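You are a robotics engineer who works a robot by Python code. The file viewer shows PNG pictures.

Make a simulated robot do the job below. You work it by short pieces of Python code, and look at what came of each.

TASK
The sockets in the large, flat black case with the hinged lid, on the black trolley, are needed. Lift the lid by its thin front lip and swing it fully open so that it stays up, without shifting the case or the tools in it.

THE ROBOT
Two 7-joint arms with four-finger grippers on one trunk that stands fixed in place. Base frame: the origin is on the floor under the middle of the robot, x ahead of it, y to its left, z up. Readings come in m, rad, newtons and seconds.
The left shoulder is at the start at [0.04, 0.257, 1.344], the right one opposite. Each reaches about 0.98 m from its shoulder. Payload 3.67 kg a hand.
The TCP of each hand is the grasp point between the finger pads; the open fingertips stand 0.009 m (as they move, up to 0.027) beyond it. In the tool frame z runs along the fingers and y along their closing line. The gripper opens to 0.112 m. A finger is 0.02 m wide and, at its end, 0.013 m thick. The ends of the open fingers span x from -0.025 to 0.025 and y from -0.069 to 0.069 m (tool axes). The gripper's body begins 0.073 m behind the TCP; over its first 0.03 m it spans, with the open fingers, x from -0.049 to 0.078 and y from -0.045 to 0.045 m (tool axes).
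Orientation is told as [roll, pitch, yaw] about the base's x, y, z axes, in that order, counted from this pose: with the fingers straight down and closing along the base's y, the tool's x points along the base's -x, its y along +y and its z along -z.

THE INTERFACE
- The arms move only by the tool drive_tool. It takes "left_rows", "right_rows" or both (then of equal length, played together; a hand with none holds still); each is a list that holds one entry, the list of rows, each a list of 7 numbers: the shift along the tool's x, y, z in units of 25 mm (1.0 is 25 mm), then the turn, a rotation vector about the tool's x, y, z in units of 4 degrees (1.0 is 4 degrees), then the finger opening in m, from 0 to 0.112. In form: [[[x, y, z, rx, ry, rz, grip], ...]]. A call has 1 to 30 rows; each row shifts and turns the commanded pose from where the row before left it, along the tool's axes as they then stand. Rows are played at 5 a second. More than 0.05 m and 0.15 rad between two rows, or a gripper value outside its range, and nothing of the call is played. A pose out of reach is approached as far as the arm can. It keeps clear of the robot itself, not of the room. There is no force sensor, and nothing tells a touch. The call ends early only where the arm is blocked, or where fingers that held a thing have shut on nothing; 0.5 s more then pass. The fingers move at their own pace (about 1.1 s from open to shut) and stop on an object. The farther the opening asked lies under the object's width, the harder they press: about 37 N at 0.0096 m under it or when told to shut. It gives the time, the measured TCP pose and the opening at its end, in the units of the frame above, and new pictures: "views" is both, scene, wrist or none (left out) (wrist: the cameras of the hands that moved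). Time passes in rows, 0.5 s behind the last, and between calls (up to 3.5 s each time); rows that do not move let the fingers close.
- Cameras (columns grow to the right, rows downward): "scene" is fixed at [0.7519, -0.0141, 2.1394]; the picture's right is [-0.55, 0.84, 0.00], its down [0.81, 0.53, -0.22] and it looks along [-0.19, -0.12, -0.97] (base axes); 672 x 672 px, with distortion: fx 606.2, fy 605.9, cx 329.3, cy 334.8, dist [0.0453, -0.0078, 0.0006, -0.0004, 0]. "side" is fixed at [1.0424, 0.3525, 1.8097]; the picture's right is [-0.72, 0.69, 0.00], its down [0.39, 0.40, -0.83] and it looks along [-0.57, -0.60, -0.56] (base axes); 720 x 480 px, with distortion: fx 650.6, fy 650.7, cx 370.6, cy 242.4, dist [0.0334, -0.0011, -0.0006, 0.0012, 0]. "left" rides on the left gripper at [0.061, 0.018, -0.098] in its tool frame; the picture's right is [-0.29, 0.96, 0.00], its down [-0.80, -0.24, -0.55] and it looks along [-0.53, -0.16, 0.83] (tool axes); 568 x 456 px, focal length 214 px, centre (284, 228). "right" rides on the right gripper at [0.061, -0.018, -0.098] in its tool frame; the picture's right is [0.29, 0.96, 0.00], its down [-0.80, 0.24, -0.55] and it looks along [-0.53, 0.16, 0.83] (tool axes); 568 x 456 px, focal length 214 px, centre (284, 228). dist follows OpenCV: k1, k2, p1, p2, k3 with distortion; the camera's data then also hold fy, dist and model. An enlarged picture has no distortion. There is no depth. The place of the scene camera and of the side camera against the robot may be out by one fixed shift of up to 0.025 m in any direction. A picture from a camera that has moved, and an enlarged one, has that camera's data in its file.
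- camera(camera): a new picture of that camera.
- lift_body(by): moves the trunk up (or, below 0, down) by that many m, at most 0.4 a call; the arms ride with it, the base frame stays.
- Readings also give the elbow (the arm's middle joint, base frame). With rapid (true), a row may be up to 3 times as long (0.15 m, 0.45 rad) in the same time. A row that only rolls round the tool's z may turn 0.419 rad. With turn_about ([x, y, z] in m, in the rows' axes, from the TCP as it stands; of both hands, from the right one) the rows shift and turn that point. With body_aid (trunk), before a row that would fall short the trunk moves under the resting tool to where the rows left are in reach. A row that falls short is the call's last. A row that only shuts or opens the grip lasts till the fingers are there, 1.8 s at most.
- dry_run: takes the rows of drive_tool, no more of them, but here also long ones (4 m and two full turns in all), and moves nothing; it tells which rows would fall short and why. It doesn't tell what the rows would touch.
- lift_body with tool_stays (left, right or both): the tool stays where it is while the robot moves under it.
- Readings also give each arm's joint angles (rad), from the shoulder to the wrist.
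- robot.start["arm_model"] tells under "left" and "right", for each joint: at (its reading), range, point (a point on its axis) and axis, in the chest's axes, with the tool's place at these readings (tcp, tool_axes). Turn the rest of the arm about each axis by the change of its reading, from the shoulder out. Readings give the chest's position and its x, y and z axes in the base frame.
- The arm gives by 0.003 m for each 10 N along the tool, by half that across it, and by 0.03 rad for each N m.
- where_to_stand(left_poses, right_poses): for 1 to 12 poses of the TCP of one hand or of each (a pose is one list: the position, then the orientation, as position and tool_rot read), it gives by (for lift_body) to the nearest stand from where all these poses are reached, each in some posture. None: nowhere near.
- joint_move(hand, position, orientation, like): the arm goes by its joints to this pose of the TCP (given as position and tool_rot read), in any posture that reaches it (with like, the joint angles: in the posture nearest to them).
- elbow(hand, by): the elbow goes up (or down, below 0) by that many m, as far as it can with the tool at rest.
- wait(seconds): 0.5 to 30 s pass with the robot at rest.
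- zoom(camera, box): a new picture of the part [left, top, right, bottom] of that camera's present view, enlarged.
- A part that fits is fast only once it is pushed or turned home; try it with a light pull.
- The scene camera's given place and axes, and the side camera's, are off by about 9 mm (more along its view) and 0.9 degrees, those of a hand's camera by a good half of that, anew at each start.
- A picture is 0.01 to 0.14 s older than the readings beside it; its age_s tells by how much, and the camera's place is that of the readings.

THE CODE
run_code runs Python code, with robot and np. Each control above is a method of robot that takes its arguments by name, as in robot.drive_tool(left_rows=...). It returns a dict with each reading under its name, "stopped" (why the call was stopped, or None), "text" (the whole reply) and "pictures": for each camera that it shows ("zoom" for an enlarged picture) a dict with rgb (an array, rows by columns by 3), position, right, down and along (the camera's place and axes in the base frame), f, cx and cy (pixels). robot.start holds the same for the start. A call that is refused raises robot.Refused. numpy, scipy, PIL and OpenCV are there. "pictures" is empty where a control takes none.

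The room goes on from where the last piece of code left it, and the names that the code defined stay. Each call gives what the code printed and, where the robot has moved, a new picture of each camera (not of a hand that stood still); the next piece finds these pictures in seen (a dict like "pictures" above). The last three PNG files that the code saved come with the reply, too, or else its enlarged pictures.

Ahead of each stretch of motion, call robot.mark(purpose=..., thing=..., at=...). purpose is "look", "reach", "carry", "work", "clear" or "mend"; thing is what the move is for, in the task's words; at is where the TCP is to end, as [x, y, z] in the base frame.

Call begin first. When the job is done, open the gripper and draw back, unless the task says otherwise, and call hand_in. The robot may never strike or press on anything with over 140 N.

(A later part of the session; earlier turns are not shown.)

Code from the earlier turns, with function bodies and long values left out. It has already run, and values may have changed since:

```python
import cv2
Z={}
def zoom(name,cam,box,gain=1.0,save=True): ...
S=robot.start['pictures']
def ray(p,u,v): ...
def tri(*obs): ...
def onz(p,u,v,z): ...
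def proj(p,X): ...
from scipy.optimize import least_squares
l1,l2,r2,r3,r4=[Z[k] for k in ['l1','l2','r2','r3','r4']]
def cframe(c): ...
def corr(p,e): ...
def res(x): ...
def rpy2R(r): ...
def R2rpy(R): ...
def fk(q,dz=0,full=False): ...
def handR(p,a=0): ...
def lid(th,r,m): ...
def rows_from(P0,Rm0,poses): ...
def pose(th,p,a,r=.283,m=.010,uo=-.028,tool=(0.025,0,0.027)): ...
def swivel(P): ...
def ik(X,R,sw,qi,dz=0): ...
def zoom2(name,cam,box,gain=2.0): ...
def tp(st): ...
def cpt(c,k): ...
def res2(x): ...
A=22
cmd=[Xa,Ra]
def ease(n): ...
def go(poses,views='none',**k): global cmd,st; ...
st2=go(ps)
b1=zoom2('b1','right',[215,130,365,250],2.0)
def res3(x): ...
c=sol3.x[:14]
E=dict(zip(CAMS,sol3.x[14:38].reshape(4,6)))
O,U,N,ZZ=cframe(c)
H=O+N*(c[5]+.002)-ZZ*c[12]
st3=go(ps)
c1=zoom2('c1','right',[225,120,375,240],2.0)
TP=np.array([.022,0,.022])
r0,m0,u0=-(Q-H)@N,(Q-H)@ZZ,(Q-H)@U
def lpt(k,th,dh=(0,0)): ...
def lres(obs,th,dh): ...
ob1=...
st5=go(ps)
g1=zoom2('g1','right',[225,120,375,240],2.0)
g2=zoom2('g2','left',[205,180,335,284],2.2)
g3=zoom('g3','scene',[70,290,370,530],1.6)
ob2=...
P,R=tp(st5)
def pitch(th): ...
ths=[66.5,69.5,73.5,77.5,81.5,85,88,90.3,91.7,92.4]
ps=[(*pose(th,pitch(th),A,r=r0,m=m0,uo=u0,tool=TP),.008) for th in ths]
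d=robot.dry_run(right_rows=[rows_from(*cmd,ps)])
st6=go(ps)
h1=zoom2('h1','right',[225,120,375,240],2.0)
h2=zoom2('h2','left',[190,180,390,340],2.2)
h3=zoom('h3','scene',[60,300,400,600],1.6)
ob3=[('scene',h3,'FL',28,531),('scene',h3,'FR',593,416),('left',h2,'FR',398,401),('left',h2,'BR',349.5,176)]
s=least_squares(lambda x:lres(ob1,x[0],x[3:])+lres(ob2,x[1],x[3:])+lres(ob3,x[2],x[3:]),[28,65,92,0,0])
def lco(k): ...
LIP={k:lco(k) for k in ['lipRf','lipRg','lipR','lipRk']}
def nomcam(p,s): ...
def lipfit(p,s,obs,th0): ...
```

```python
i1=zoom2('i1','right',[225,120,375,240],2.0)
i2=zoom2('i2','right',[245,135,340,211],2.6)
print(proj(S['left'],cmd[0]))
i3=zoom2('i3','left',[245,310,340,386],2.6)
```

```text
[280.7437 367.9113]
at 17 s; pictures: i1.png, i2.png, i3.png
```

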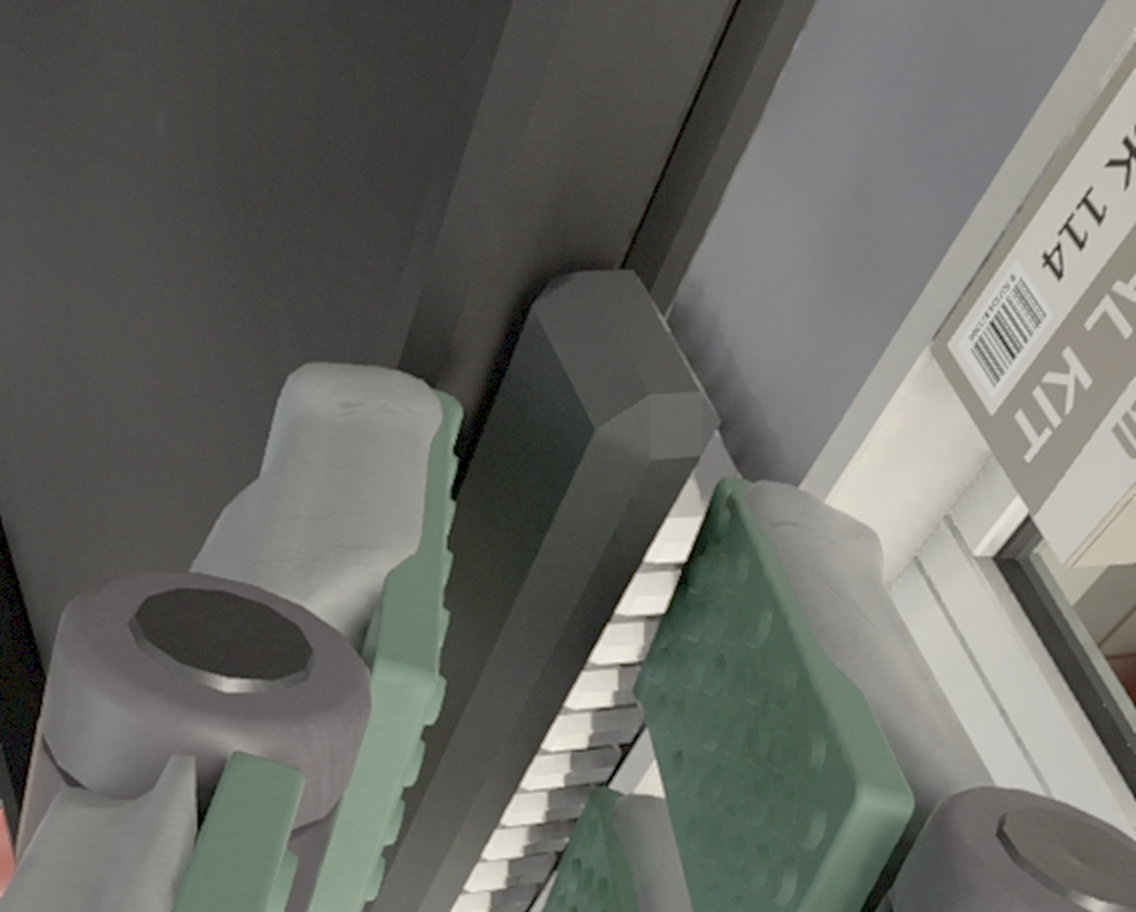

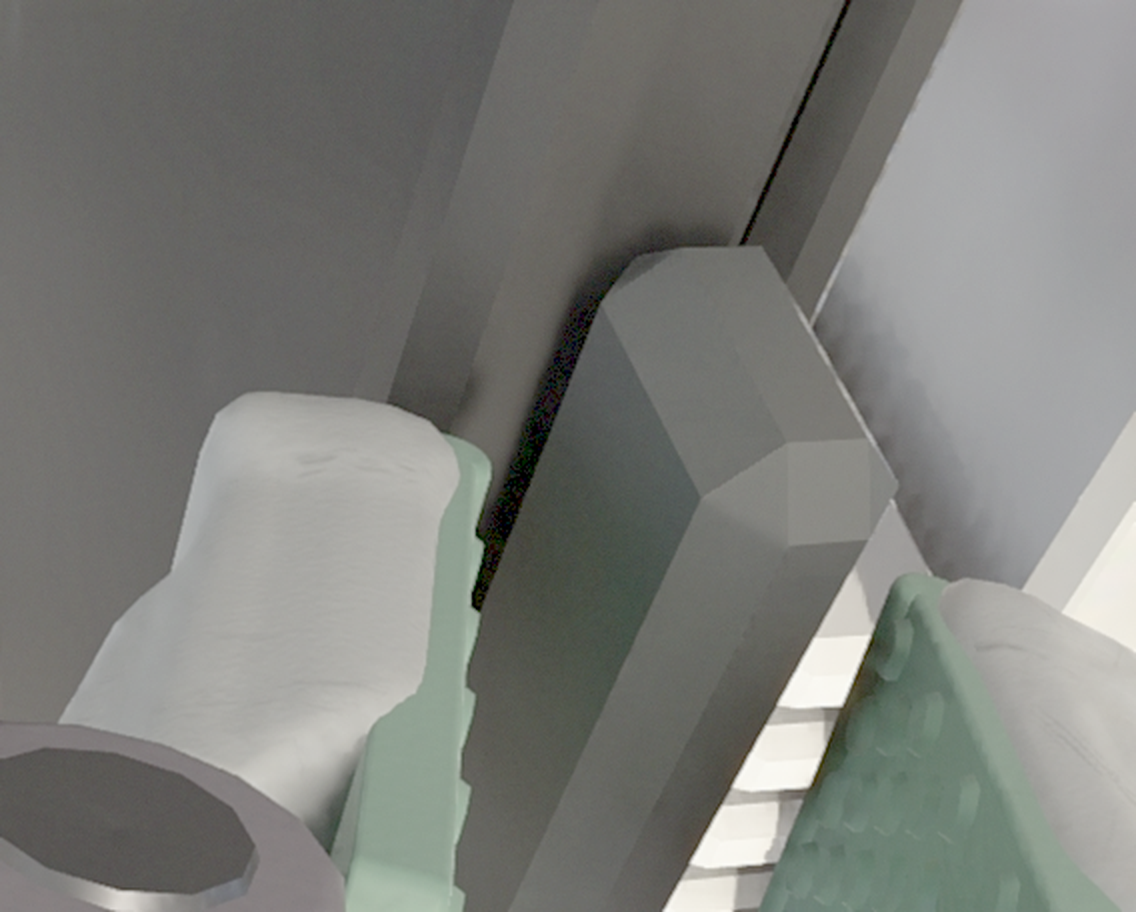

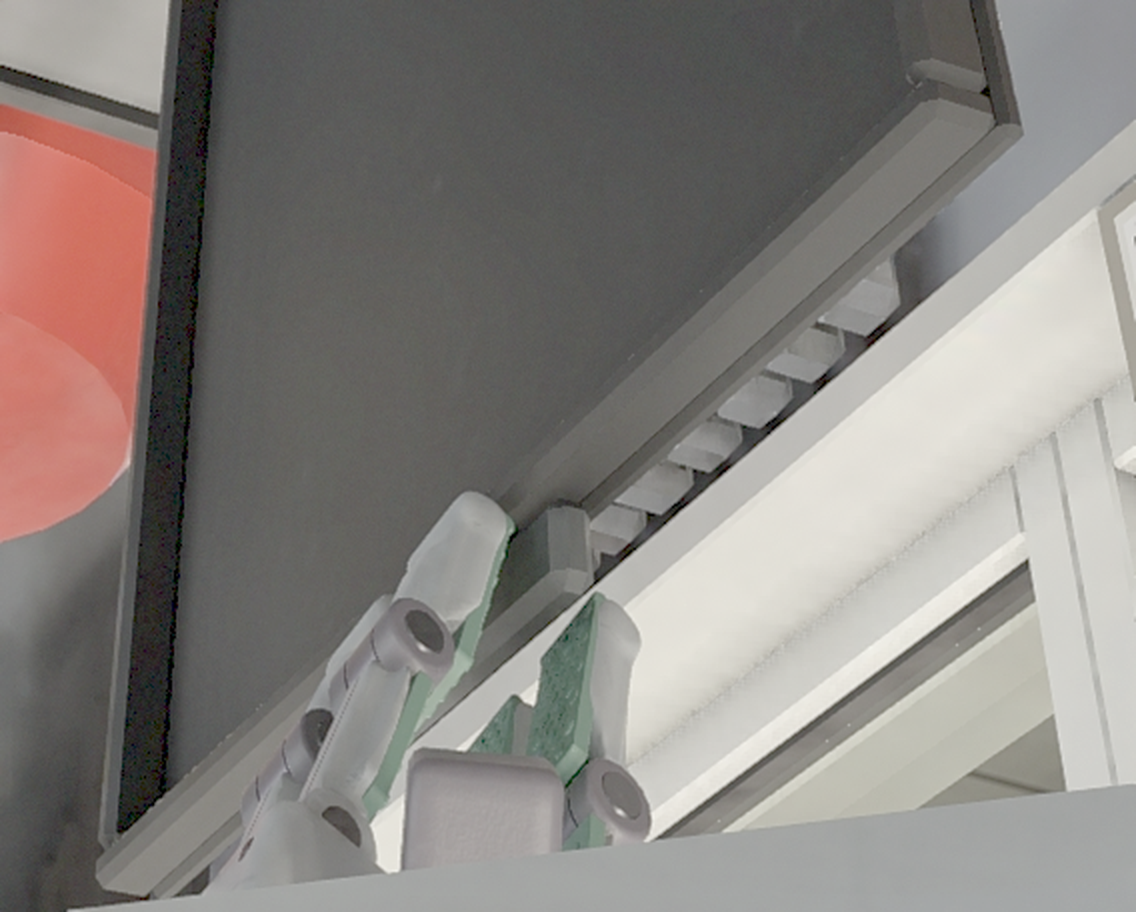

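```python
ps=[(*pose(th,65.5,A,r=r0+dr,m=m0,uo=u0,tool=TP),.021) for th,dr in [(93.1,.0012),(94.4,.0022),(95.7,.0025),(96.3,.0025)]]
d=robot.dry_run(right_rows=[rows_from(*cmd,ps)]);print(d['text'])
assert 'every row' in d['text']
robot.mark(purpose='work',thing="the case's lid",at=[float(v) for v in ps[-1][0]])
st7=go(ps)
j1=zoom2('j1','right',[225,120,375,240],2.0)
j2=zoom2('j2','left',[250,315,345,391],2.4)
j3=zoom('j3','scene',[60,300,400,600],1.6)
```

```text
every row is in reach
t 18.3 stopped None gap 0.0204 pos [ 0.8615 -0.0946  1.3557] err [ 0.0021 -0.0002  0.0007] roterr [ 0.0018 -0.0022  0.0019] q [1.648, -0.012, -0.789, 0.546, 0.677, -1.485, 1.26] elbow [0.3867, -0.2295, 1.3916] chest [0.0068, 0.0005, 1.3436]
at 18 s; pictures: scene, right, side, j1.png, j2.png, j3.png
```

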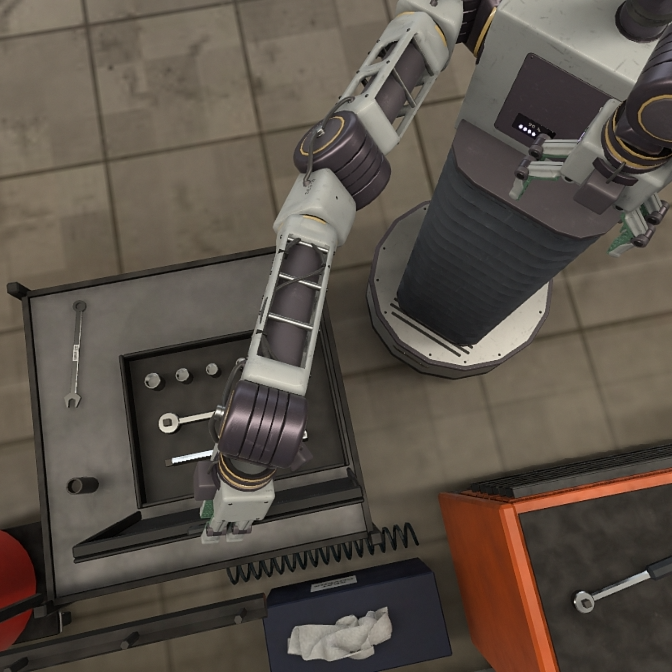

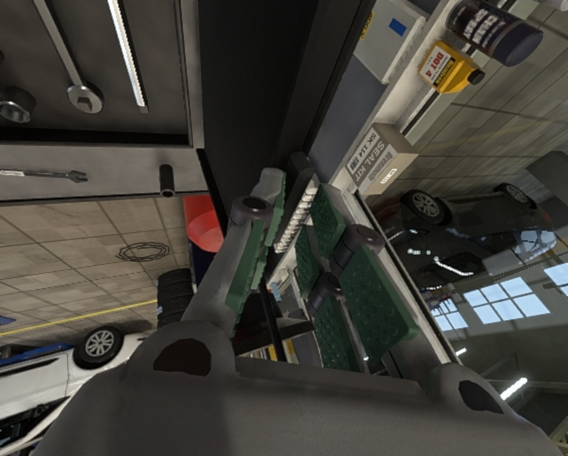

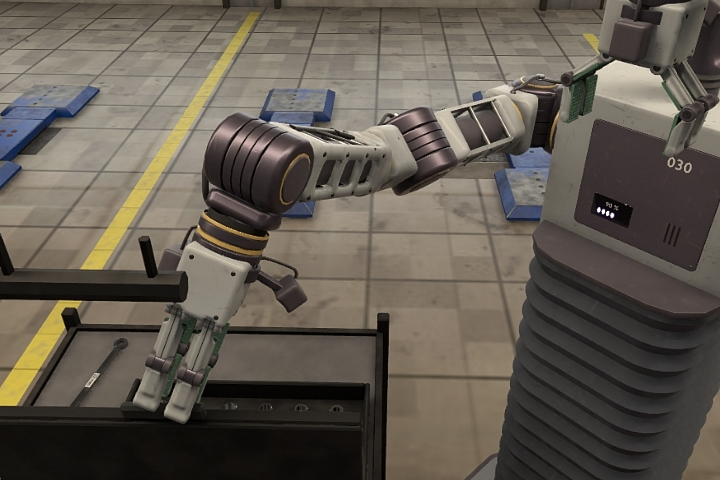

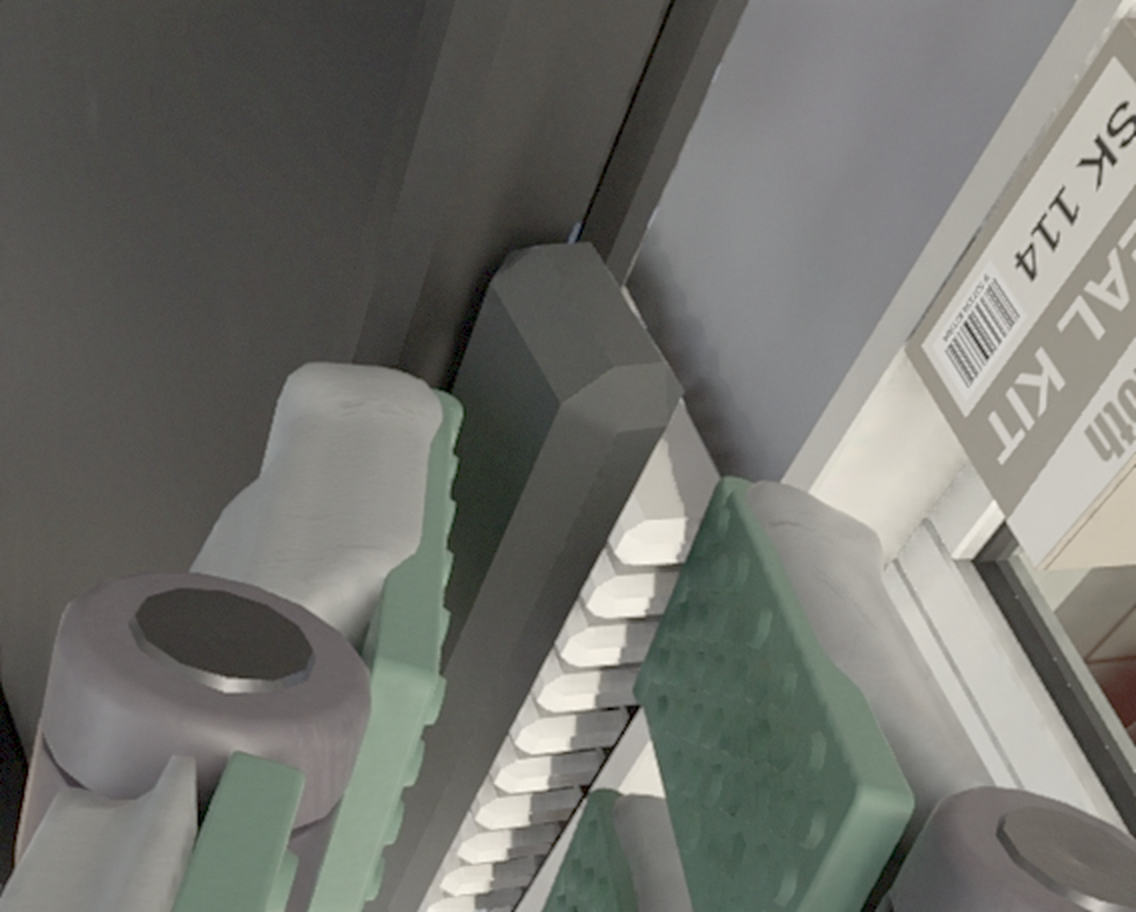

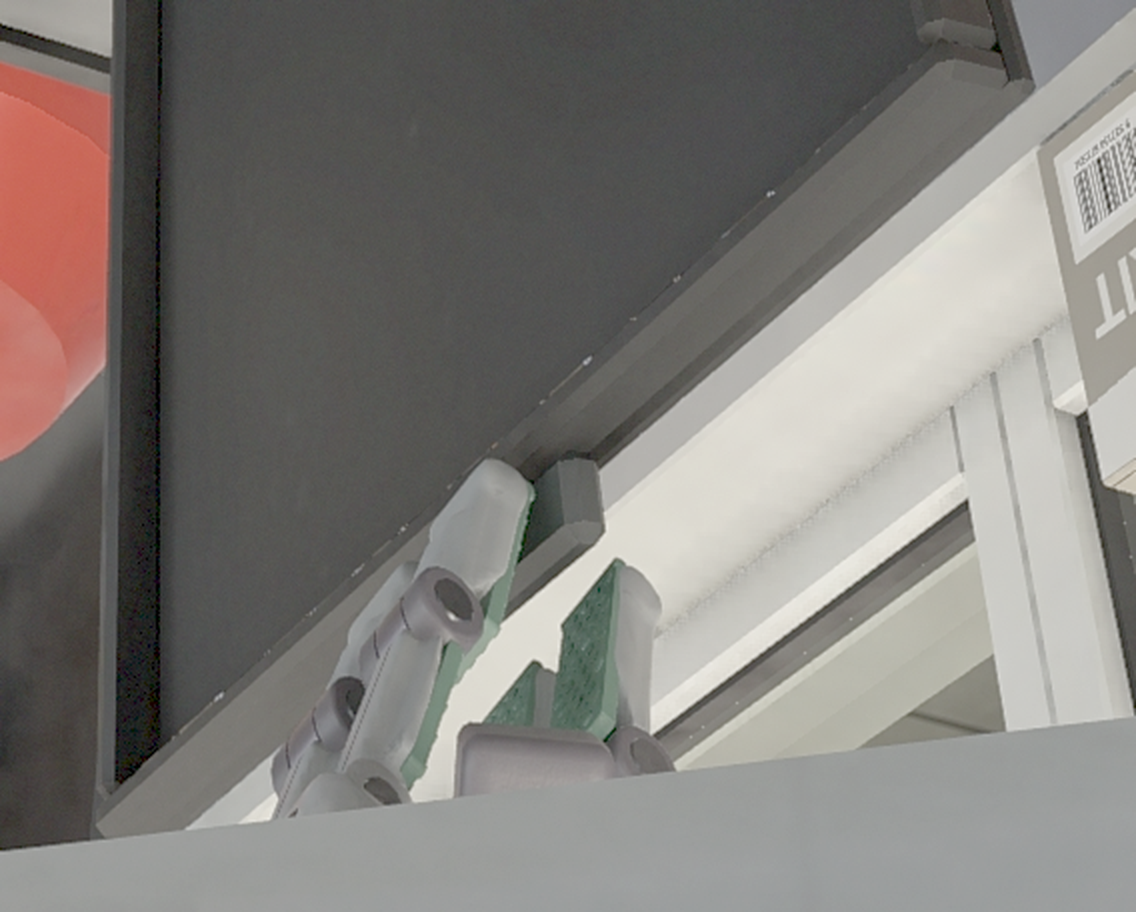

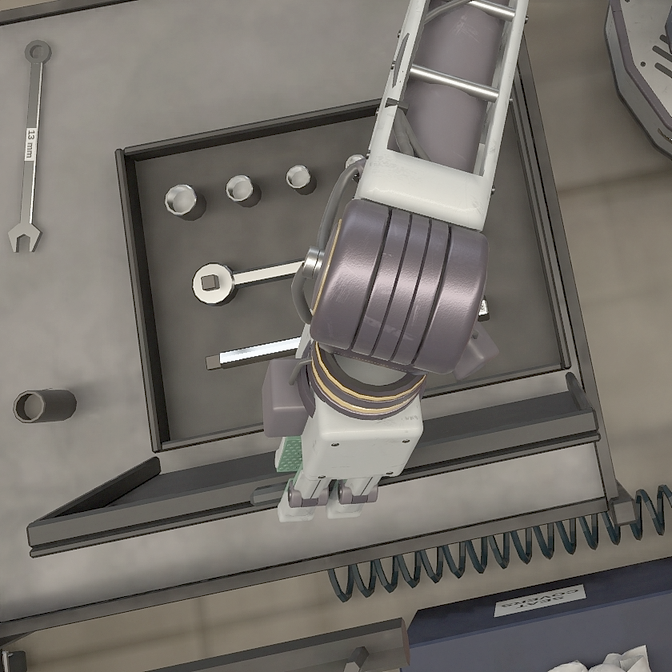

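```python
x7=lipfit(j1,st7,{'lipRf':(667,427),'lipRg':(619,432),'lipR':(684,396),'bot':(561,403),'botk':(493,290)},96)
TF=np.array([.0235,-.0102,.0255])
def lidco(X,th):
    t=np.radians(th);d=X-H;return d@(-np.cos(t)*N+np.sin(t)*ZZ),d@(np.sin(t)*N+np.cos(t)*ZZ),d@U
thc=95.8
rf,mf,uf=lidco(cmd[0]+cmd[1]@TF,thc);print(rf,mf,uf)
from scipy.optimize import brentq
wd=lambda X,R:np.linalg.norm(X-R[:,2]*.2215-[.04,-.257,1.345])
W0=wd(*cmd);print(W0)
def push(th):
    a=float(np.interp(th,[95.8,108],[22,33]))
    p=brentq(lambda p:wd(*pose(th,p,a,r=rf,m=mf,uo=uf,tool=TF))-W0-np.interp(th,[95.8,115],[0,.006]),8,80)
    return (*pose(th,p,a,r=rf,m=mf,uo=uf,tool=TF),.021),p
for th in range(98,119,2): print(th,round(push(th)[1],1),end='; ')
print(robot.dry_run(right_rows=[rows_from(*cmd,[push(th)[0] for th in range(98,119,2)])])['text'])
def basepic(): return cv2.cvtColor(zoom('bp','scene',[95,335,207,447],save=False)['rgb'],cv2.COLOR_RGB2GRAY).astype(np.float32)
B0=basepic()
def shift(Bn,box):
    l,t,r,b=box;M=cv2.matchTemplate(Bn[t-40:b+40,l-40:r+40],B0[t:b,l:r],cv2.TM_CCOEFF_NORMED);y,x=np.unravel_index(M.argmax(),M.shape)
    if not(0<x<80 and 0<y<80): return np.array([x-40.,y-40.])
    f=lambda a,b,c:.5*(a-c)/(a-2*b+c)
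    return np.array([x-40+f(*M[y,x-1:x+2]),y-40+f(*M[y-1:y+2,x])])
def step(th):
    global thc
    ps=[push(thc+(th-thc)*t)[0] for t in (.5,1)]
    robot.mark(purpose='work',thing="the case's lid",at=[float(v) for v in ps[-1][0]])
    s=go(ps);thc=th;Bn=basepic();sh=shift(Bn,(120,90,260,220));print('theta',th,'base shift px',sh,'socket',shift(Bn,(290,220,410,340)))
    return s,sh
def look():
    zoom('k1','right',[225,120,375,240],2.0);zoom('k3','scene',[60,300,400,640],1.6)
st8,sh=step(98);look()
```

```text
fit [95.8538  0.0026  0.0017] [ 0.3  0.6 -0.2  0.9  0.1 -0.9  0.4  1.3 -0.5 -2.1  1.7]
top corner [0.0249 0.0044 0.0154]
bottom corner [ 0.023  -0.0042  0.0108]
wall outer [ 0.0278 -0.0183  0.0226]
wall inner [ 0.0303 -0.0223  0.0289]
0.28580292919468814 0.00658860255294302 -0.02461388666471335
0.7451401374519896
98 64.4; 100 63.3; 102 62.2; 104 61.0; 106 59.7; 108 58.4; 110 56.3; 112 54.2; 114 52.1; 116 49.9; 118 47.6; every row is in reach
t 19.1 stopped None gap 0.0204 pos [ 0.8673 -0.0867  1.3543] err [ 0.0016 -0.0003  0.0006] roterr [ 0.0019  0.0016 -0.0024] q [1.648, -0.03, -0.801, 0.531, 0.656, -1.449, 1.278] elbow [0.3869, -0.2214, 1.3954] chest [0.0067, 0.0009, 1.3436]
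theta 98 base shift px [-0.0009  0.0018] socket [0.0069 0.0006]
at 19 s; pictures: scene, right, side, k1.png, k3.png
```

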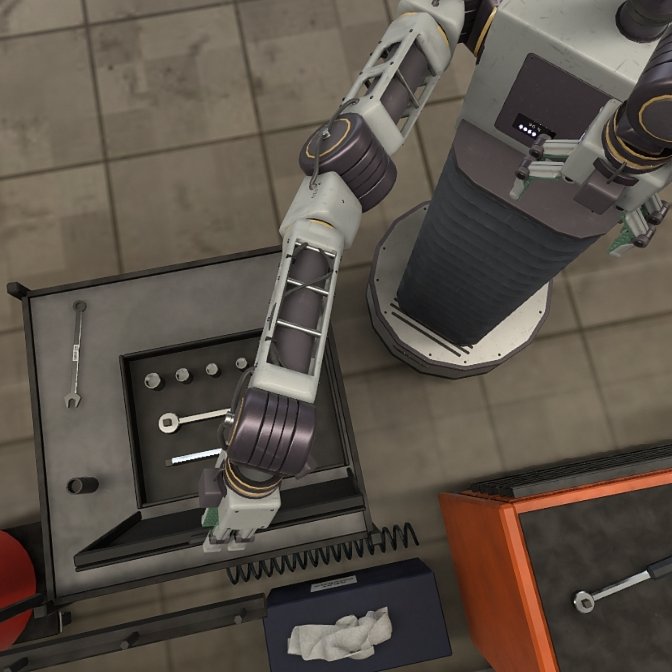

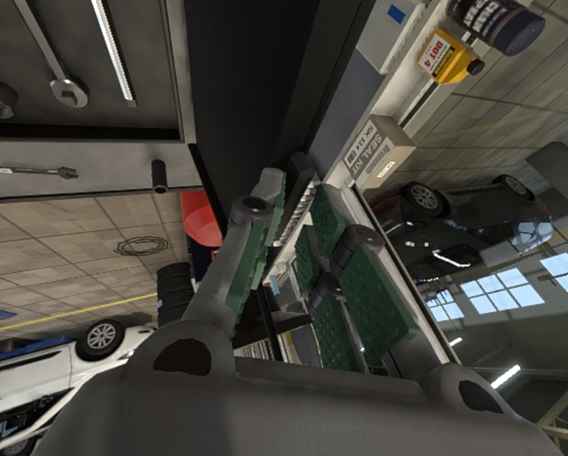

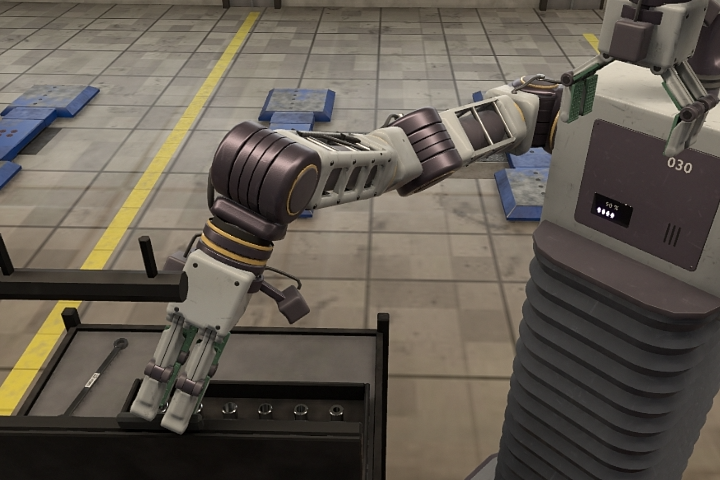

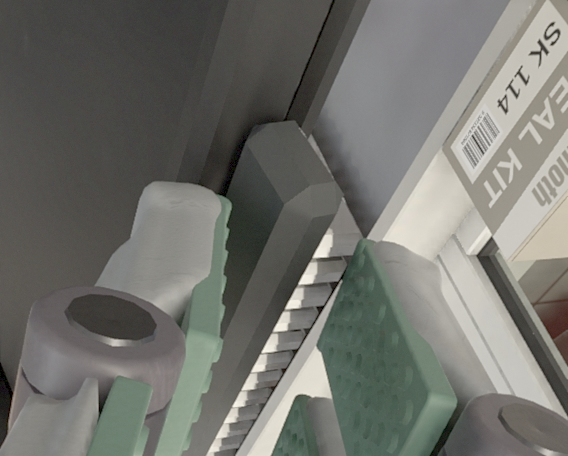

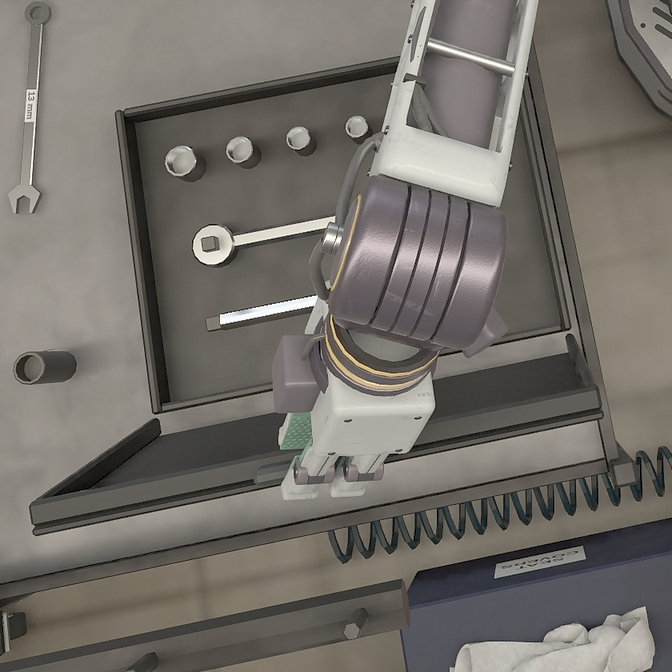

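```python
def lipgray(): return cv2.cvtColor(zoom('lp','right',[225,120,375,240],save=False)['rgb'],cv2.COLOR_RGB2GRAY).astype(np.float32)
def run(ths):
    global st8
    Lp=lipgray()
    for th in ths:
        st8,sh=step(th);Ln=lipgray()
        M=cv2.matchTemplate(np.minimum(Ln,60)[80:240,200:380],np.minimum(Lp,60)[110:205,235:325],cv2.TM_CCOEFF_NORMED);y,x=np.unravel_index(M.argmax(),M.shape)
        print('   lip match',M.max(),x-35,y-30);Lp=Ln
        if np.linalg.norm(sh)>.3 or M.max()<.6 or abs(x-35)>12 or st8['stopped']: break
    look()
run([100.5,103,105.5])
```

```text
t 19.9 stopped None gap 0.0204 pos [ 0.873  -0.0775  1.3524] err [ 0.0003 -0.      0.0008] roterr [ 0.0028  0.0027 -0.0004] q [1.646, -0.052, -0.815, 0.513, 0.628, -1.405, 1.311] elbow [0.3873, -0.214, 1.3915] chest [0.0068, 0.001, 1.3435]
theta 100.5 base shift px [ 0.0024 -0.0017] socket [0.0215 0.0015]
   lip match 0.84445745 7 6
t 20.8 stopped None gap 0.0204 pos [ 0.8814 -0.0688  1.3476] err [ 0.0018 -0.0001 -0.0014] roterr [0.0049 0.0012 0.0001] q [1.634, -0.063, -0.834, 0.522, 0.595, -1.363, 1.351] elbow [0.3856, -0.2093, 1.3877] chest [0.0068, 0.001, 1.3436]
theta 103 base shift px [0.0169 0.0062] socket [0.0337 0.0054]
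   lip match 0.86744565 11 3
t 22.4 stopped None gap 0.0207 pos [ 0.8863 -0.0601  1.3447] err [-0.     -0.0001 -0.001 ] roterr [-0.0018  0.0013 -0.002 ] q [1.62, -0.073, -0.852, 0.534, 0.562, -1.328, 1.398] elbow [0.3885, -0.2072, 1.3821] chest [0.007, 0.001, 1.3435]
theta 105.5 base shift px [0.0162 0.0082] socket [0.0274 0.0079]
   lip match 0.852684 7 -1
at 22 s; pictures: scene, right, side, k1.png, k3.png
```

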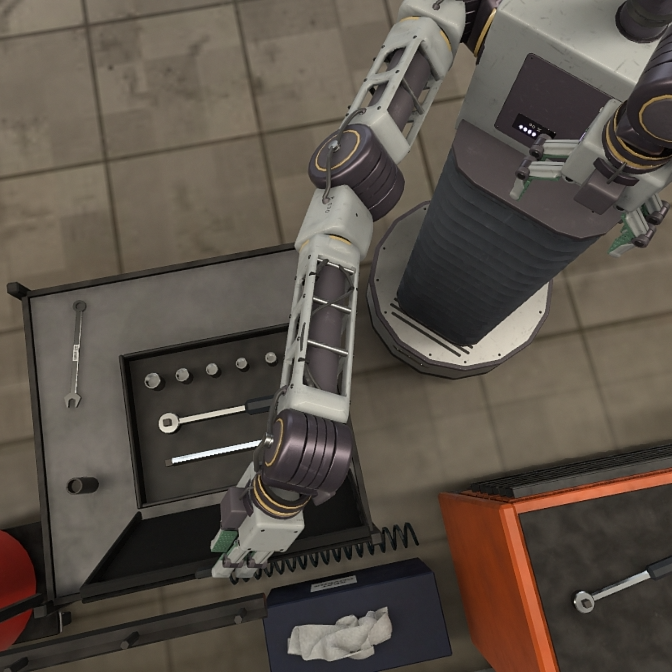

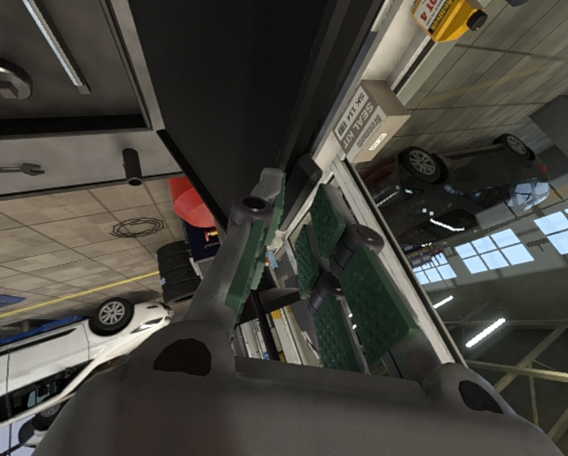

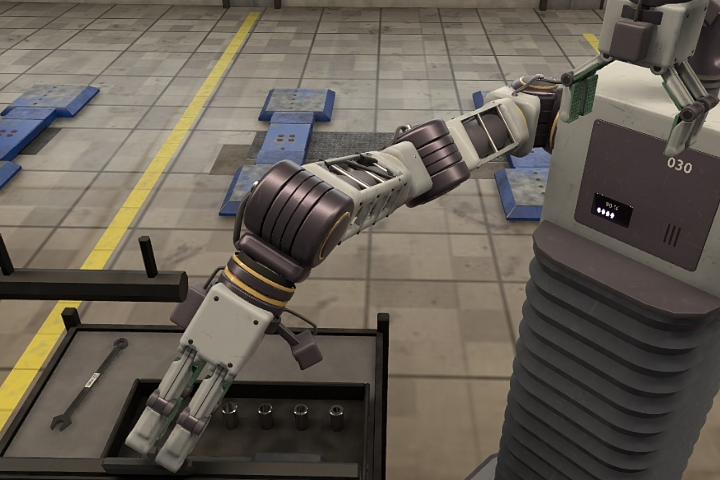

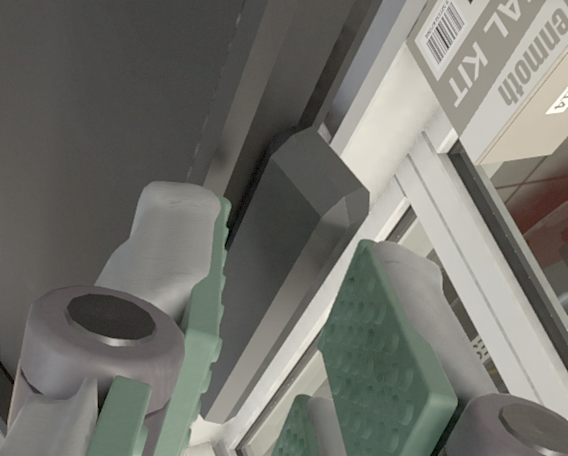

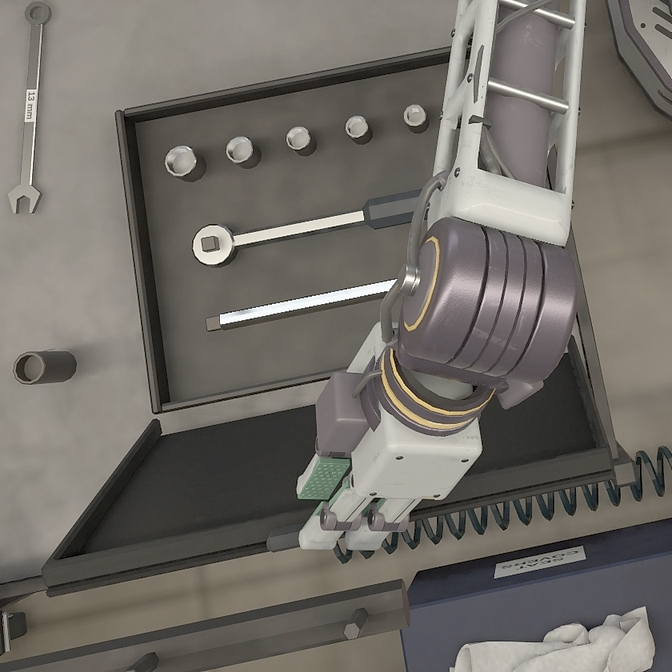

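```python
print(st8['text'])
k1=Z['k1'];k3=Z['k3']
x8=lipfit(k1,st8,{'lipRf':(733,440),'lipRg':(699,459),'bot':(641,434),'botk':(541,312)},106)
P,R=tp(st8);print('front tip',lidco(P+R@TF,x8[0]),'rear tip',lidco(P+R@(TF*[1,-1,1]),x8[0]))
for p,xy in [(h3,(28,531)),(j3,(31,558)),(k3,(48,596))]:
    print(least_squares(lambda x:lres([('scene',p,'FL',*xy)],x[0],(0,0)),[100]).x)
m1=zoom2('m1','right',[225,120,375,240],2.0)
m2=zoom2('m2','left',[265,315,360,391],2.4)
m3=zoom('m3','scene',[50,540,162,652],1.8)
```

```text
time_s: 22.4
left_position: [0.3482, 0.0505, 1.5067]
left_tool_rot: [0.001, 0.002, 0.002]
left_finger_gap: 0.1121
left_joint angles: [2.199, 0.506, -1.248, 1.751, -0.848, 2.011, -1.634]
left_elbow: [0.2939, 0.4001, 1.5413]
right_position: [0.8863, -0.0601, 1.3447]
right_tool_rot: [0.591, -0.459, -1.066]
right_finger_gap: 0.0207
right_joint angles: [1.62, -0.073, -0.852, 0.534, 0.562, -1.328, 1.398]
right_elbow: [0.3885, -0.2072, 1.3821]
right joints allow a turn about the tool's z of: [1.571, -4.363]
trunk travel left (down, up): [-0.464, 0.05]
chest position: [0.007, 0.001, 1.3435]
chest axes: [[1.0, 0.0001, -0.0052], [-0.0001, 1.0, -0.0005], [0.0052, 0.0005, 1.0]]
fit [105.9729   0.0023   0.0004] [ 1.6 -1.6 -0.5 -0.9 -0.1  2.  -1.   0.4  0.4]
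top corner [0.0247 0.0095 0.0209]
bottom corner [0.0211 0.0027 0.0147]
wall outer [ 0.0255 -0.0144  0.022 ]
wall inner [ 0.0283 -0.0201  0.0267]
front tip (np.float64(0.2848638503968314), np.float64(0.0044050911623391385), np.float64(-0.02453476263223891)) rear tip (np.float64(0.2995238022478618), np.float64(0.018591100726632784), np.float64(-0.02458902465617079))
[92.491]
[96.0255]
[106.6379]
at 22 s; pictures: m1.png, m2.png, m3.png
```

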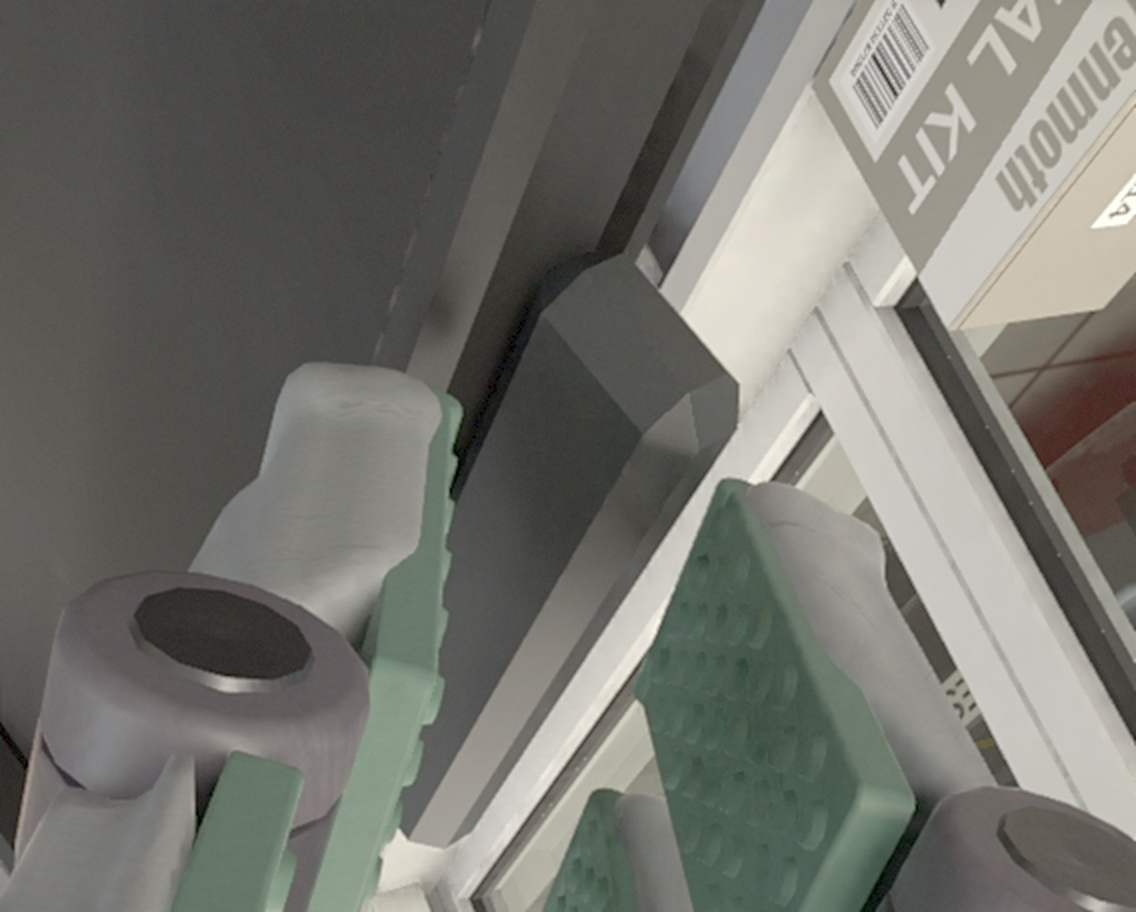

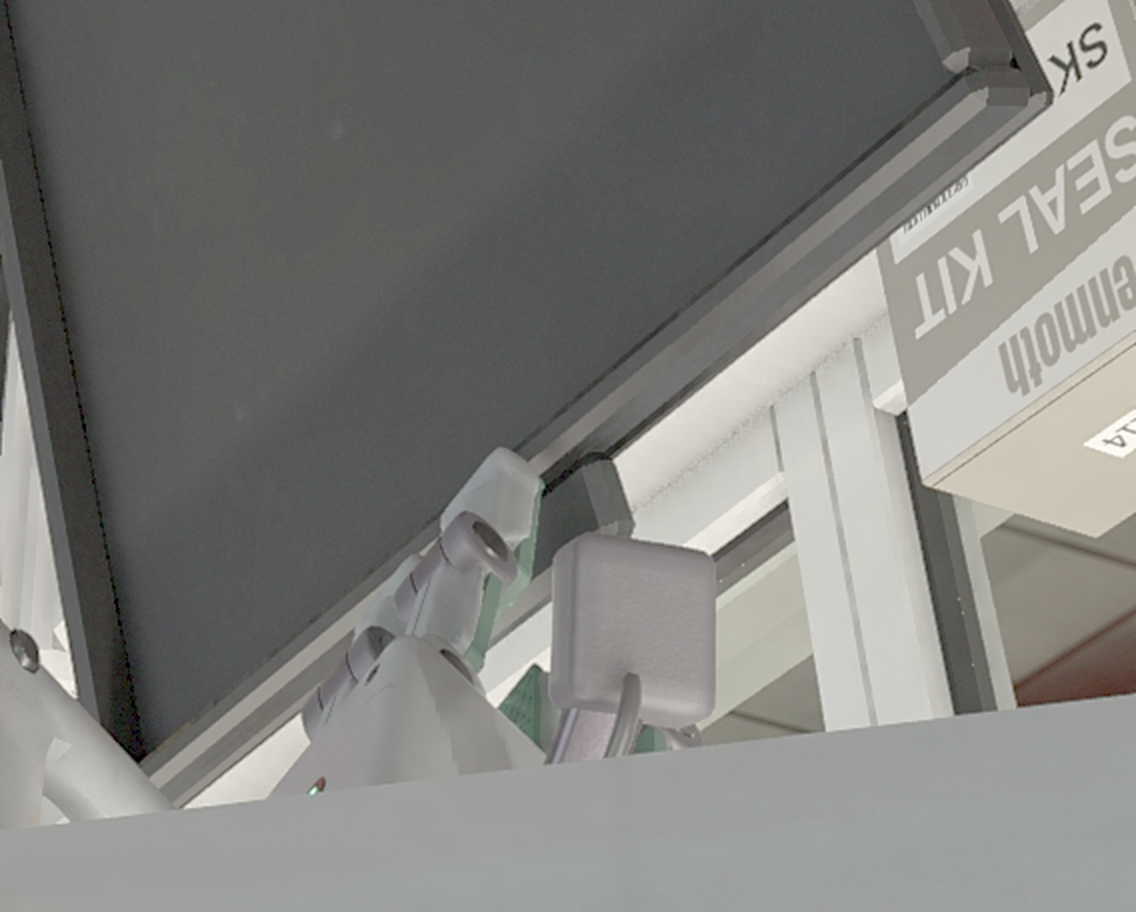

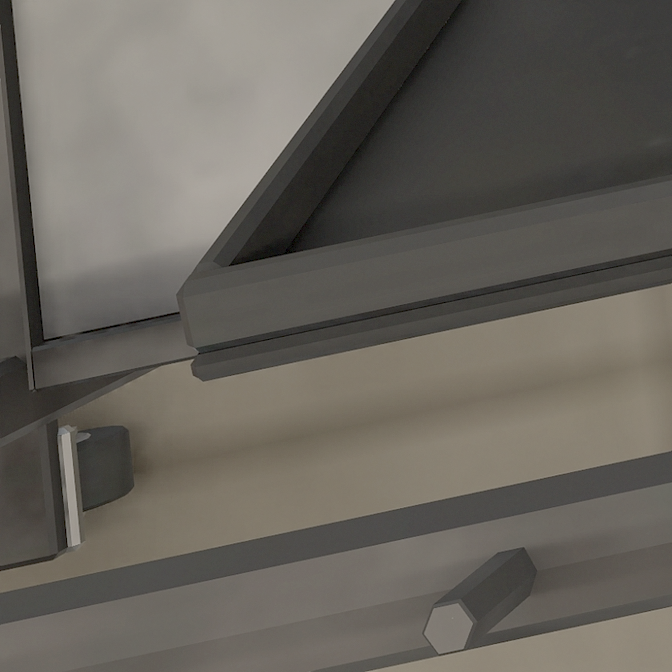

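```python
run([107.5,109.5])
m3=zoom('m3','scene',[50,560,162,672],1.8)
```

```text
t 23.2 stopped None gap 0.0206 pos [ 0.892  -0.0514  1.3426] err [ 0.0004  0.0017 -0.    ] roterr [ 0.0001 -0.0028 -0.0033] q [1.616, -0.089, -0.869, 0.522, 0.532, -1.292, 1.433] elbow [0.3856, -0.201, 1.3807] chest [0.0067, 0.0012, 1.3436]
theta 107.5 base shift px [0.0161 0.0139] socket [0.0299 0.0154]
   lip match 0.83954537 -12 -2
t 24.0 stopped None gap 0.0214 pos [ 0.8929 -0.0513  1.3401] err [-0.0043 -0.0042  0.0011] roterr [ 0.0064 -0.002  -0.0069] q [1.609, -0.094, -0.869, 0.515, 0.524, -1.262, 1.45] elbow [0.3869, -0.2012, 1.3799] chest [0.0036, -0.0014, 1.3436]
theta 109.5 base shift px [0.0926 0.0642] socket [0.0669 0.0777]
   lip match 0.8810791 -10 5
at 24 s; pictures: scene, right, side, k1.png, k3.png, m3.png
```

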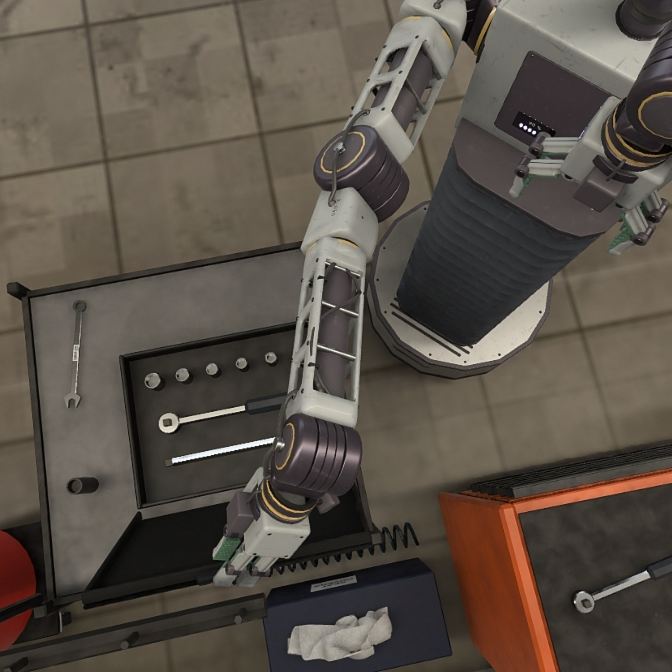

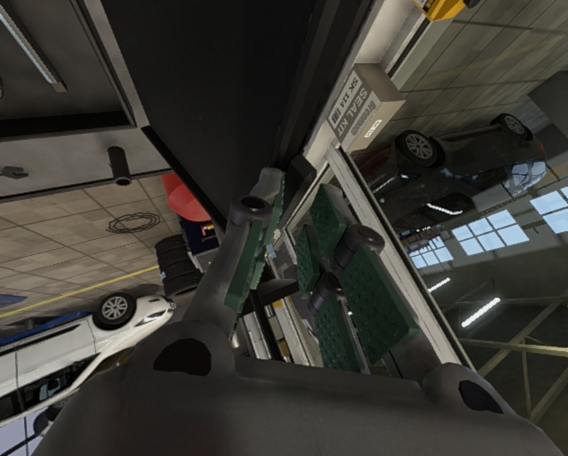

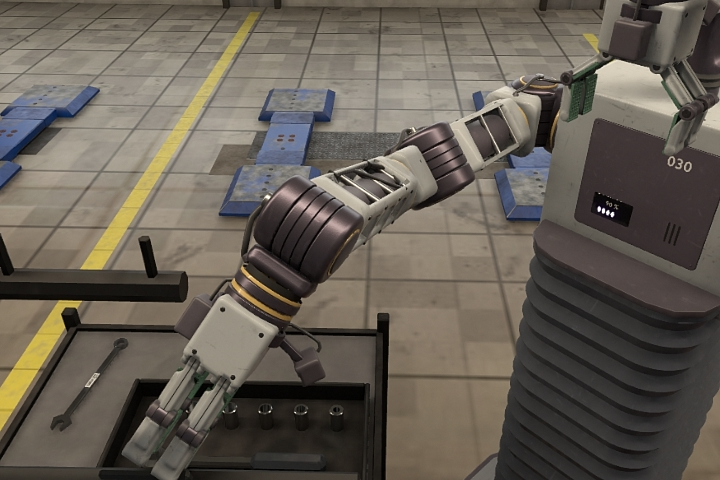

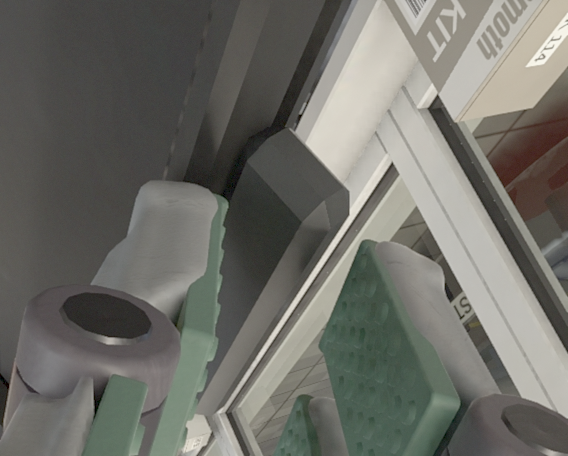

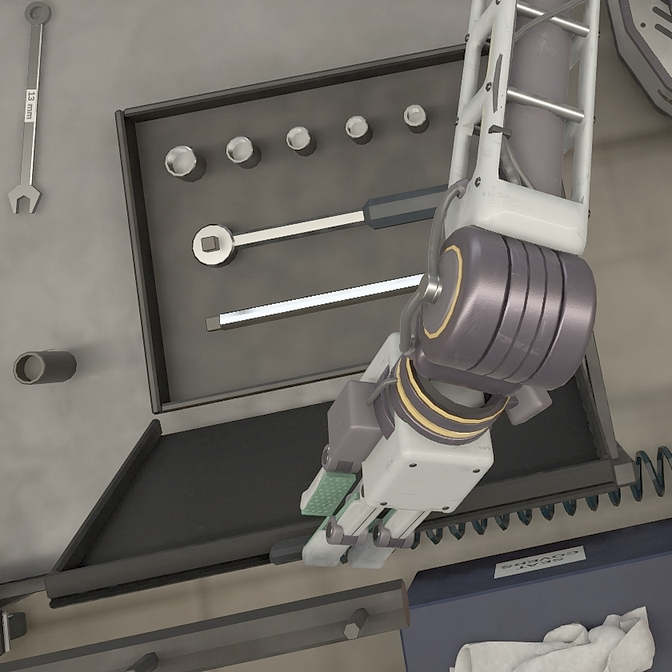

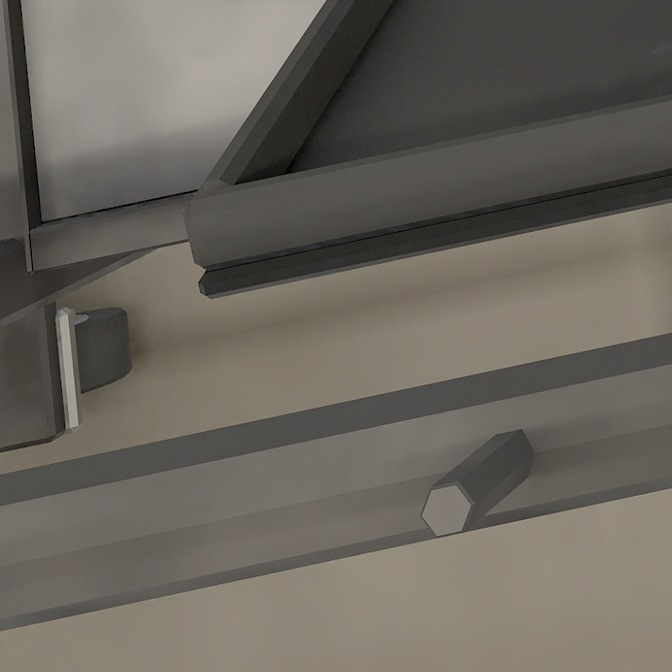

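```python
print('lid angle',least_squares(lambda x:lres([('scene',m3,'FL',210,298)],x[0],(0,0)),[100]).x)
X0,Rc=cmd;back=np.array([-1.,-.35,0]);back/=np.linalg.norm(back)
ps=[(X0-Rc[:,2]*s+back*b,Rc,g) for s,b,g in [(.006,0,.021),(.016,0,.021),(.032,0,.03),(.052,.004,.05),(.072,.015,.07),(.09,.035,.09),(.104,.06,.112),(.114,.085,.112),(.119,.102,.112),(.12,.11,.112)]]
d=robot.dry_run(right_rows=[rows_from(*cmd,ps)]);print(d['text'])
assert 'every row' in d['text']
robot.mark(purpose='clear',thing="the case's lid",at=[float(v) for v in ps[-1][0]])
st9=go(ps)
Bn=basepic();print(shift(Bn,(120,90,260,220)),shift(Bn,(290,220,410,340)))
n1=zoom('n1','scene',[50,560,162,672],1.8)
n2=zoom('n2','scene',[60,300,400,640],1.6)
n3=zoom2('n3','left',[218,180,313,256],2.2)
```

```text
lid angle [108.5749]
every row is in reach
t 27.1 stopped None gap 0.112 pos [ 0.7076 -0.0759  1.4221] err [-0.0005  0.0007 -0.0011] roterr [-0.0003  0.0024  0.0022] q [1.464, 0.283, -0.827, 1.525, 0.63, -1.834, 1.717] elbow [0.3842, -0.33, 1.3282] chest [0.0066, -0.0005, 1.3424]
[0.1227 0.0644] [0.0994 0.0736]
at 27 s; pictures: scene, right, side, n1.png, n2.png, n3.png
```

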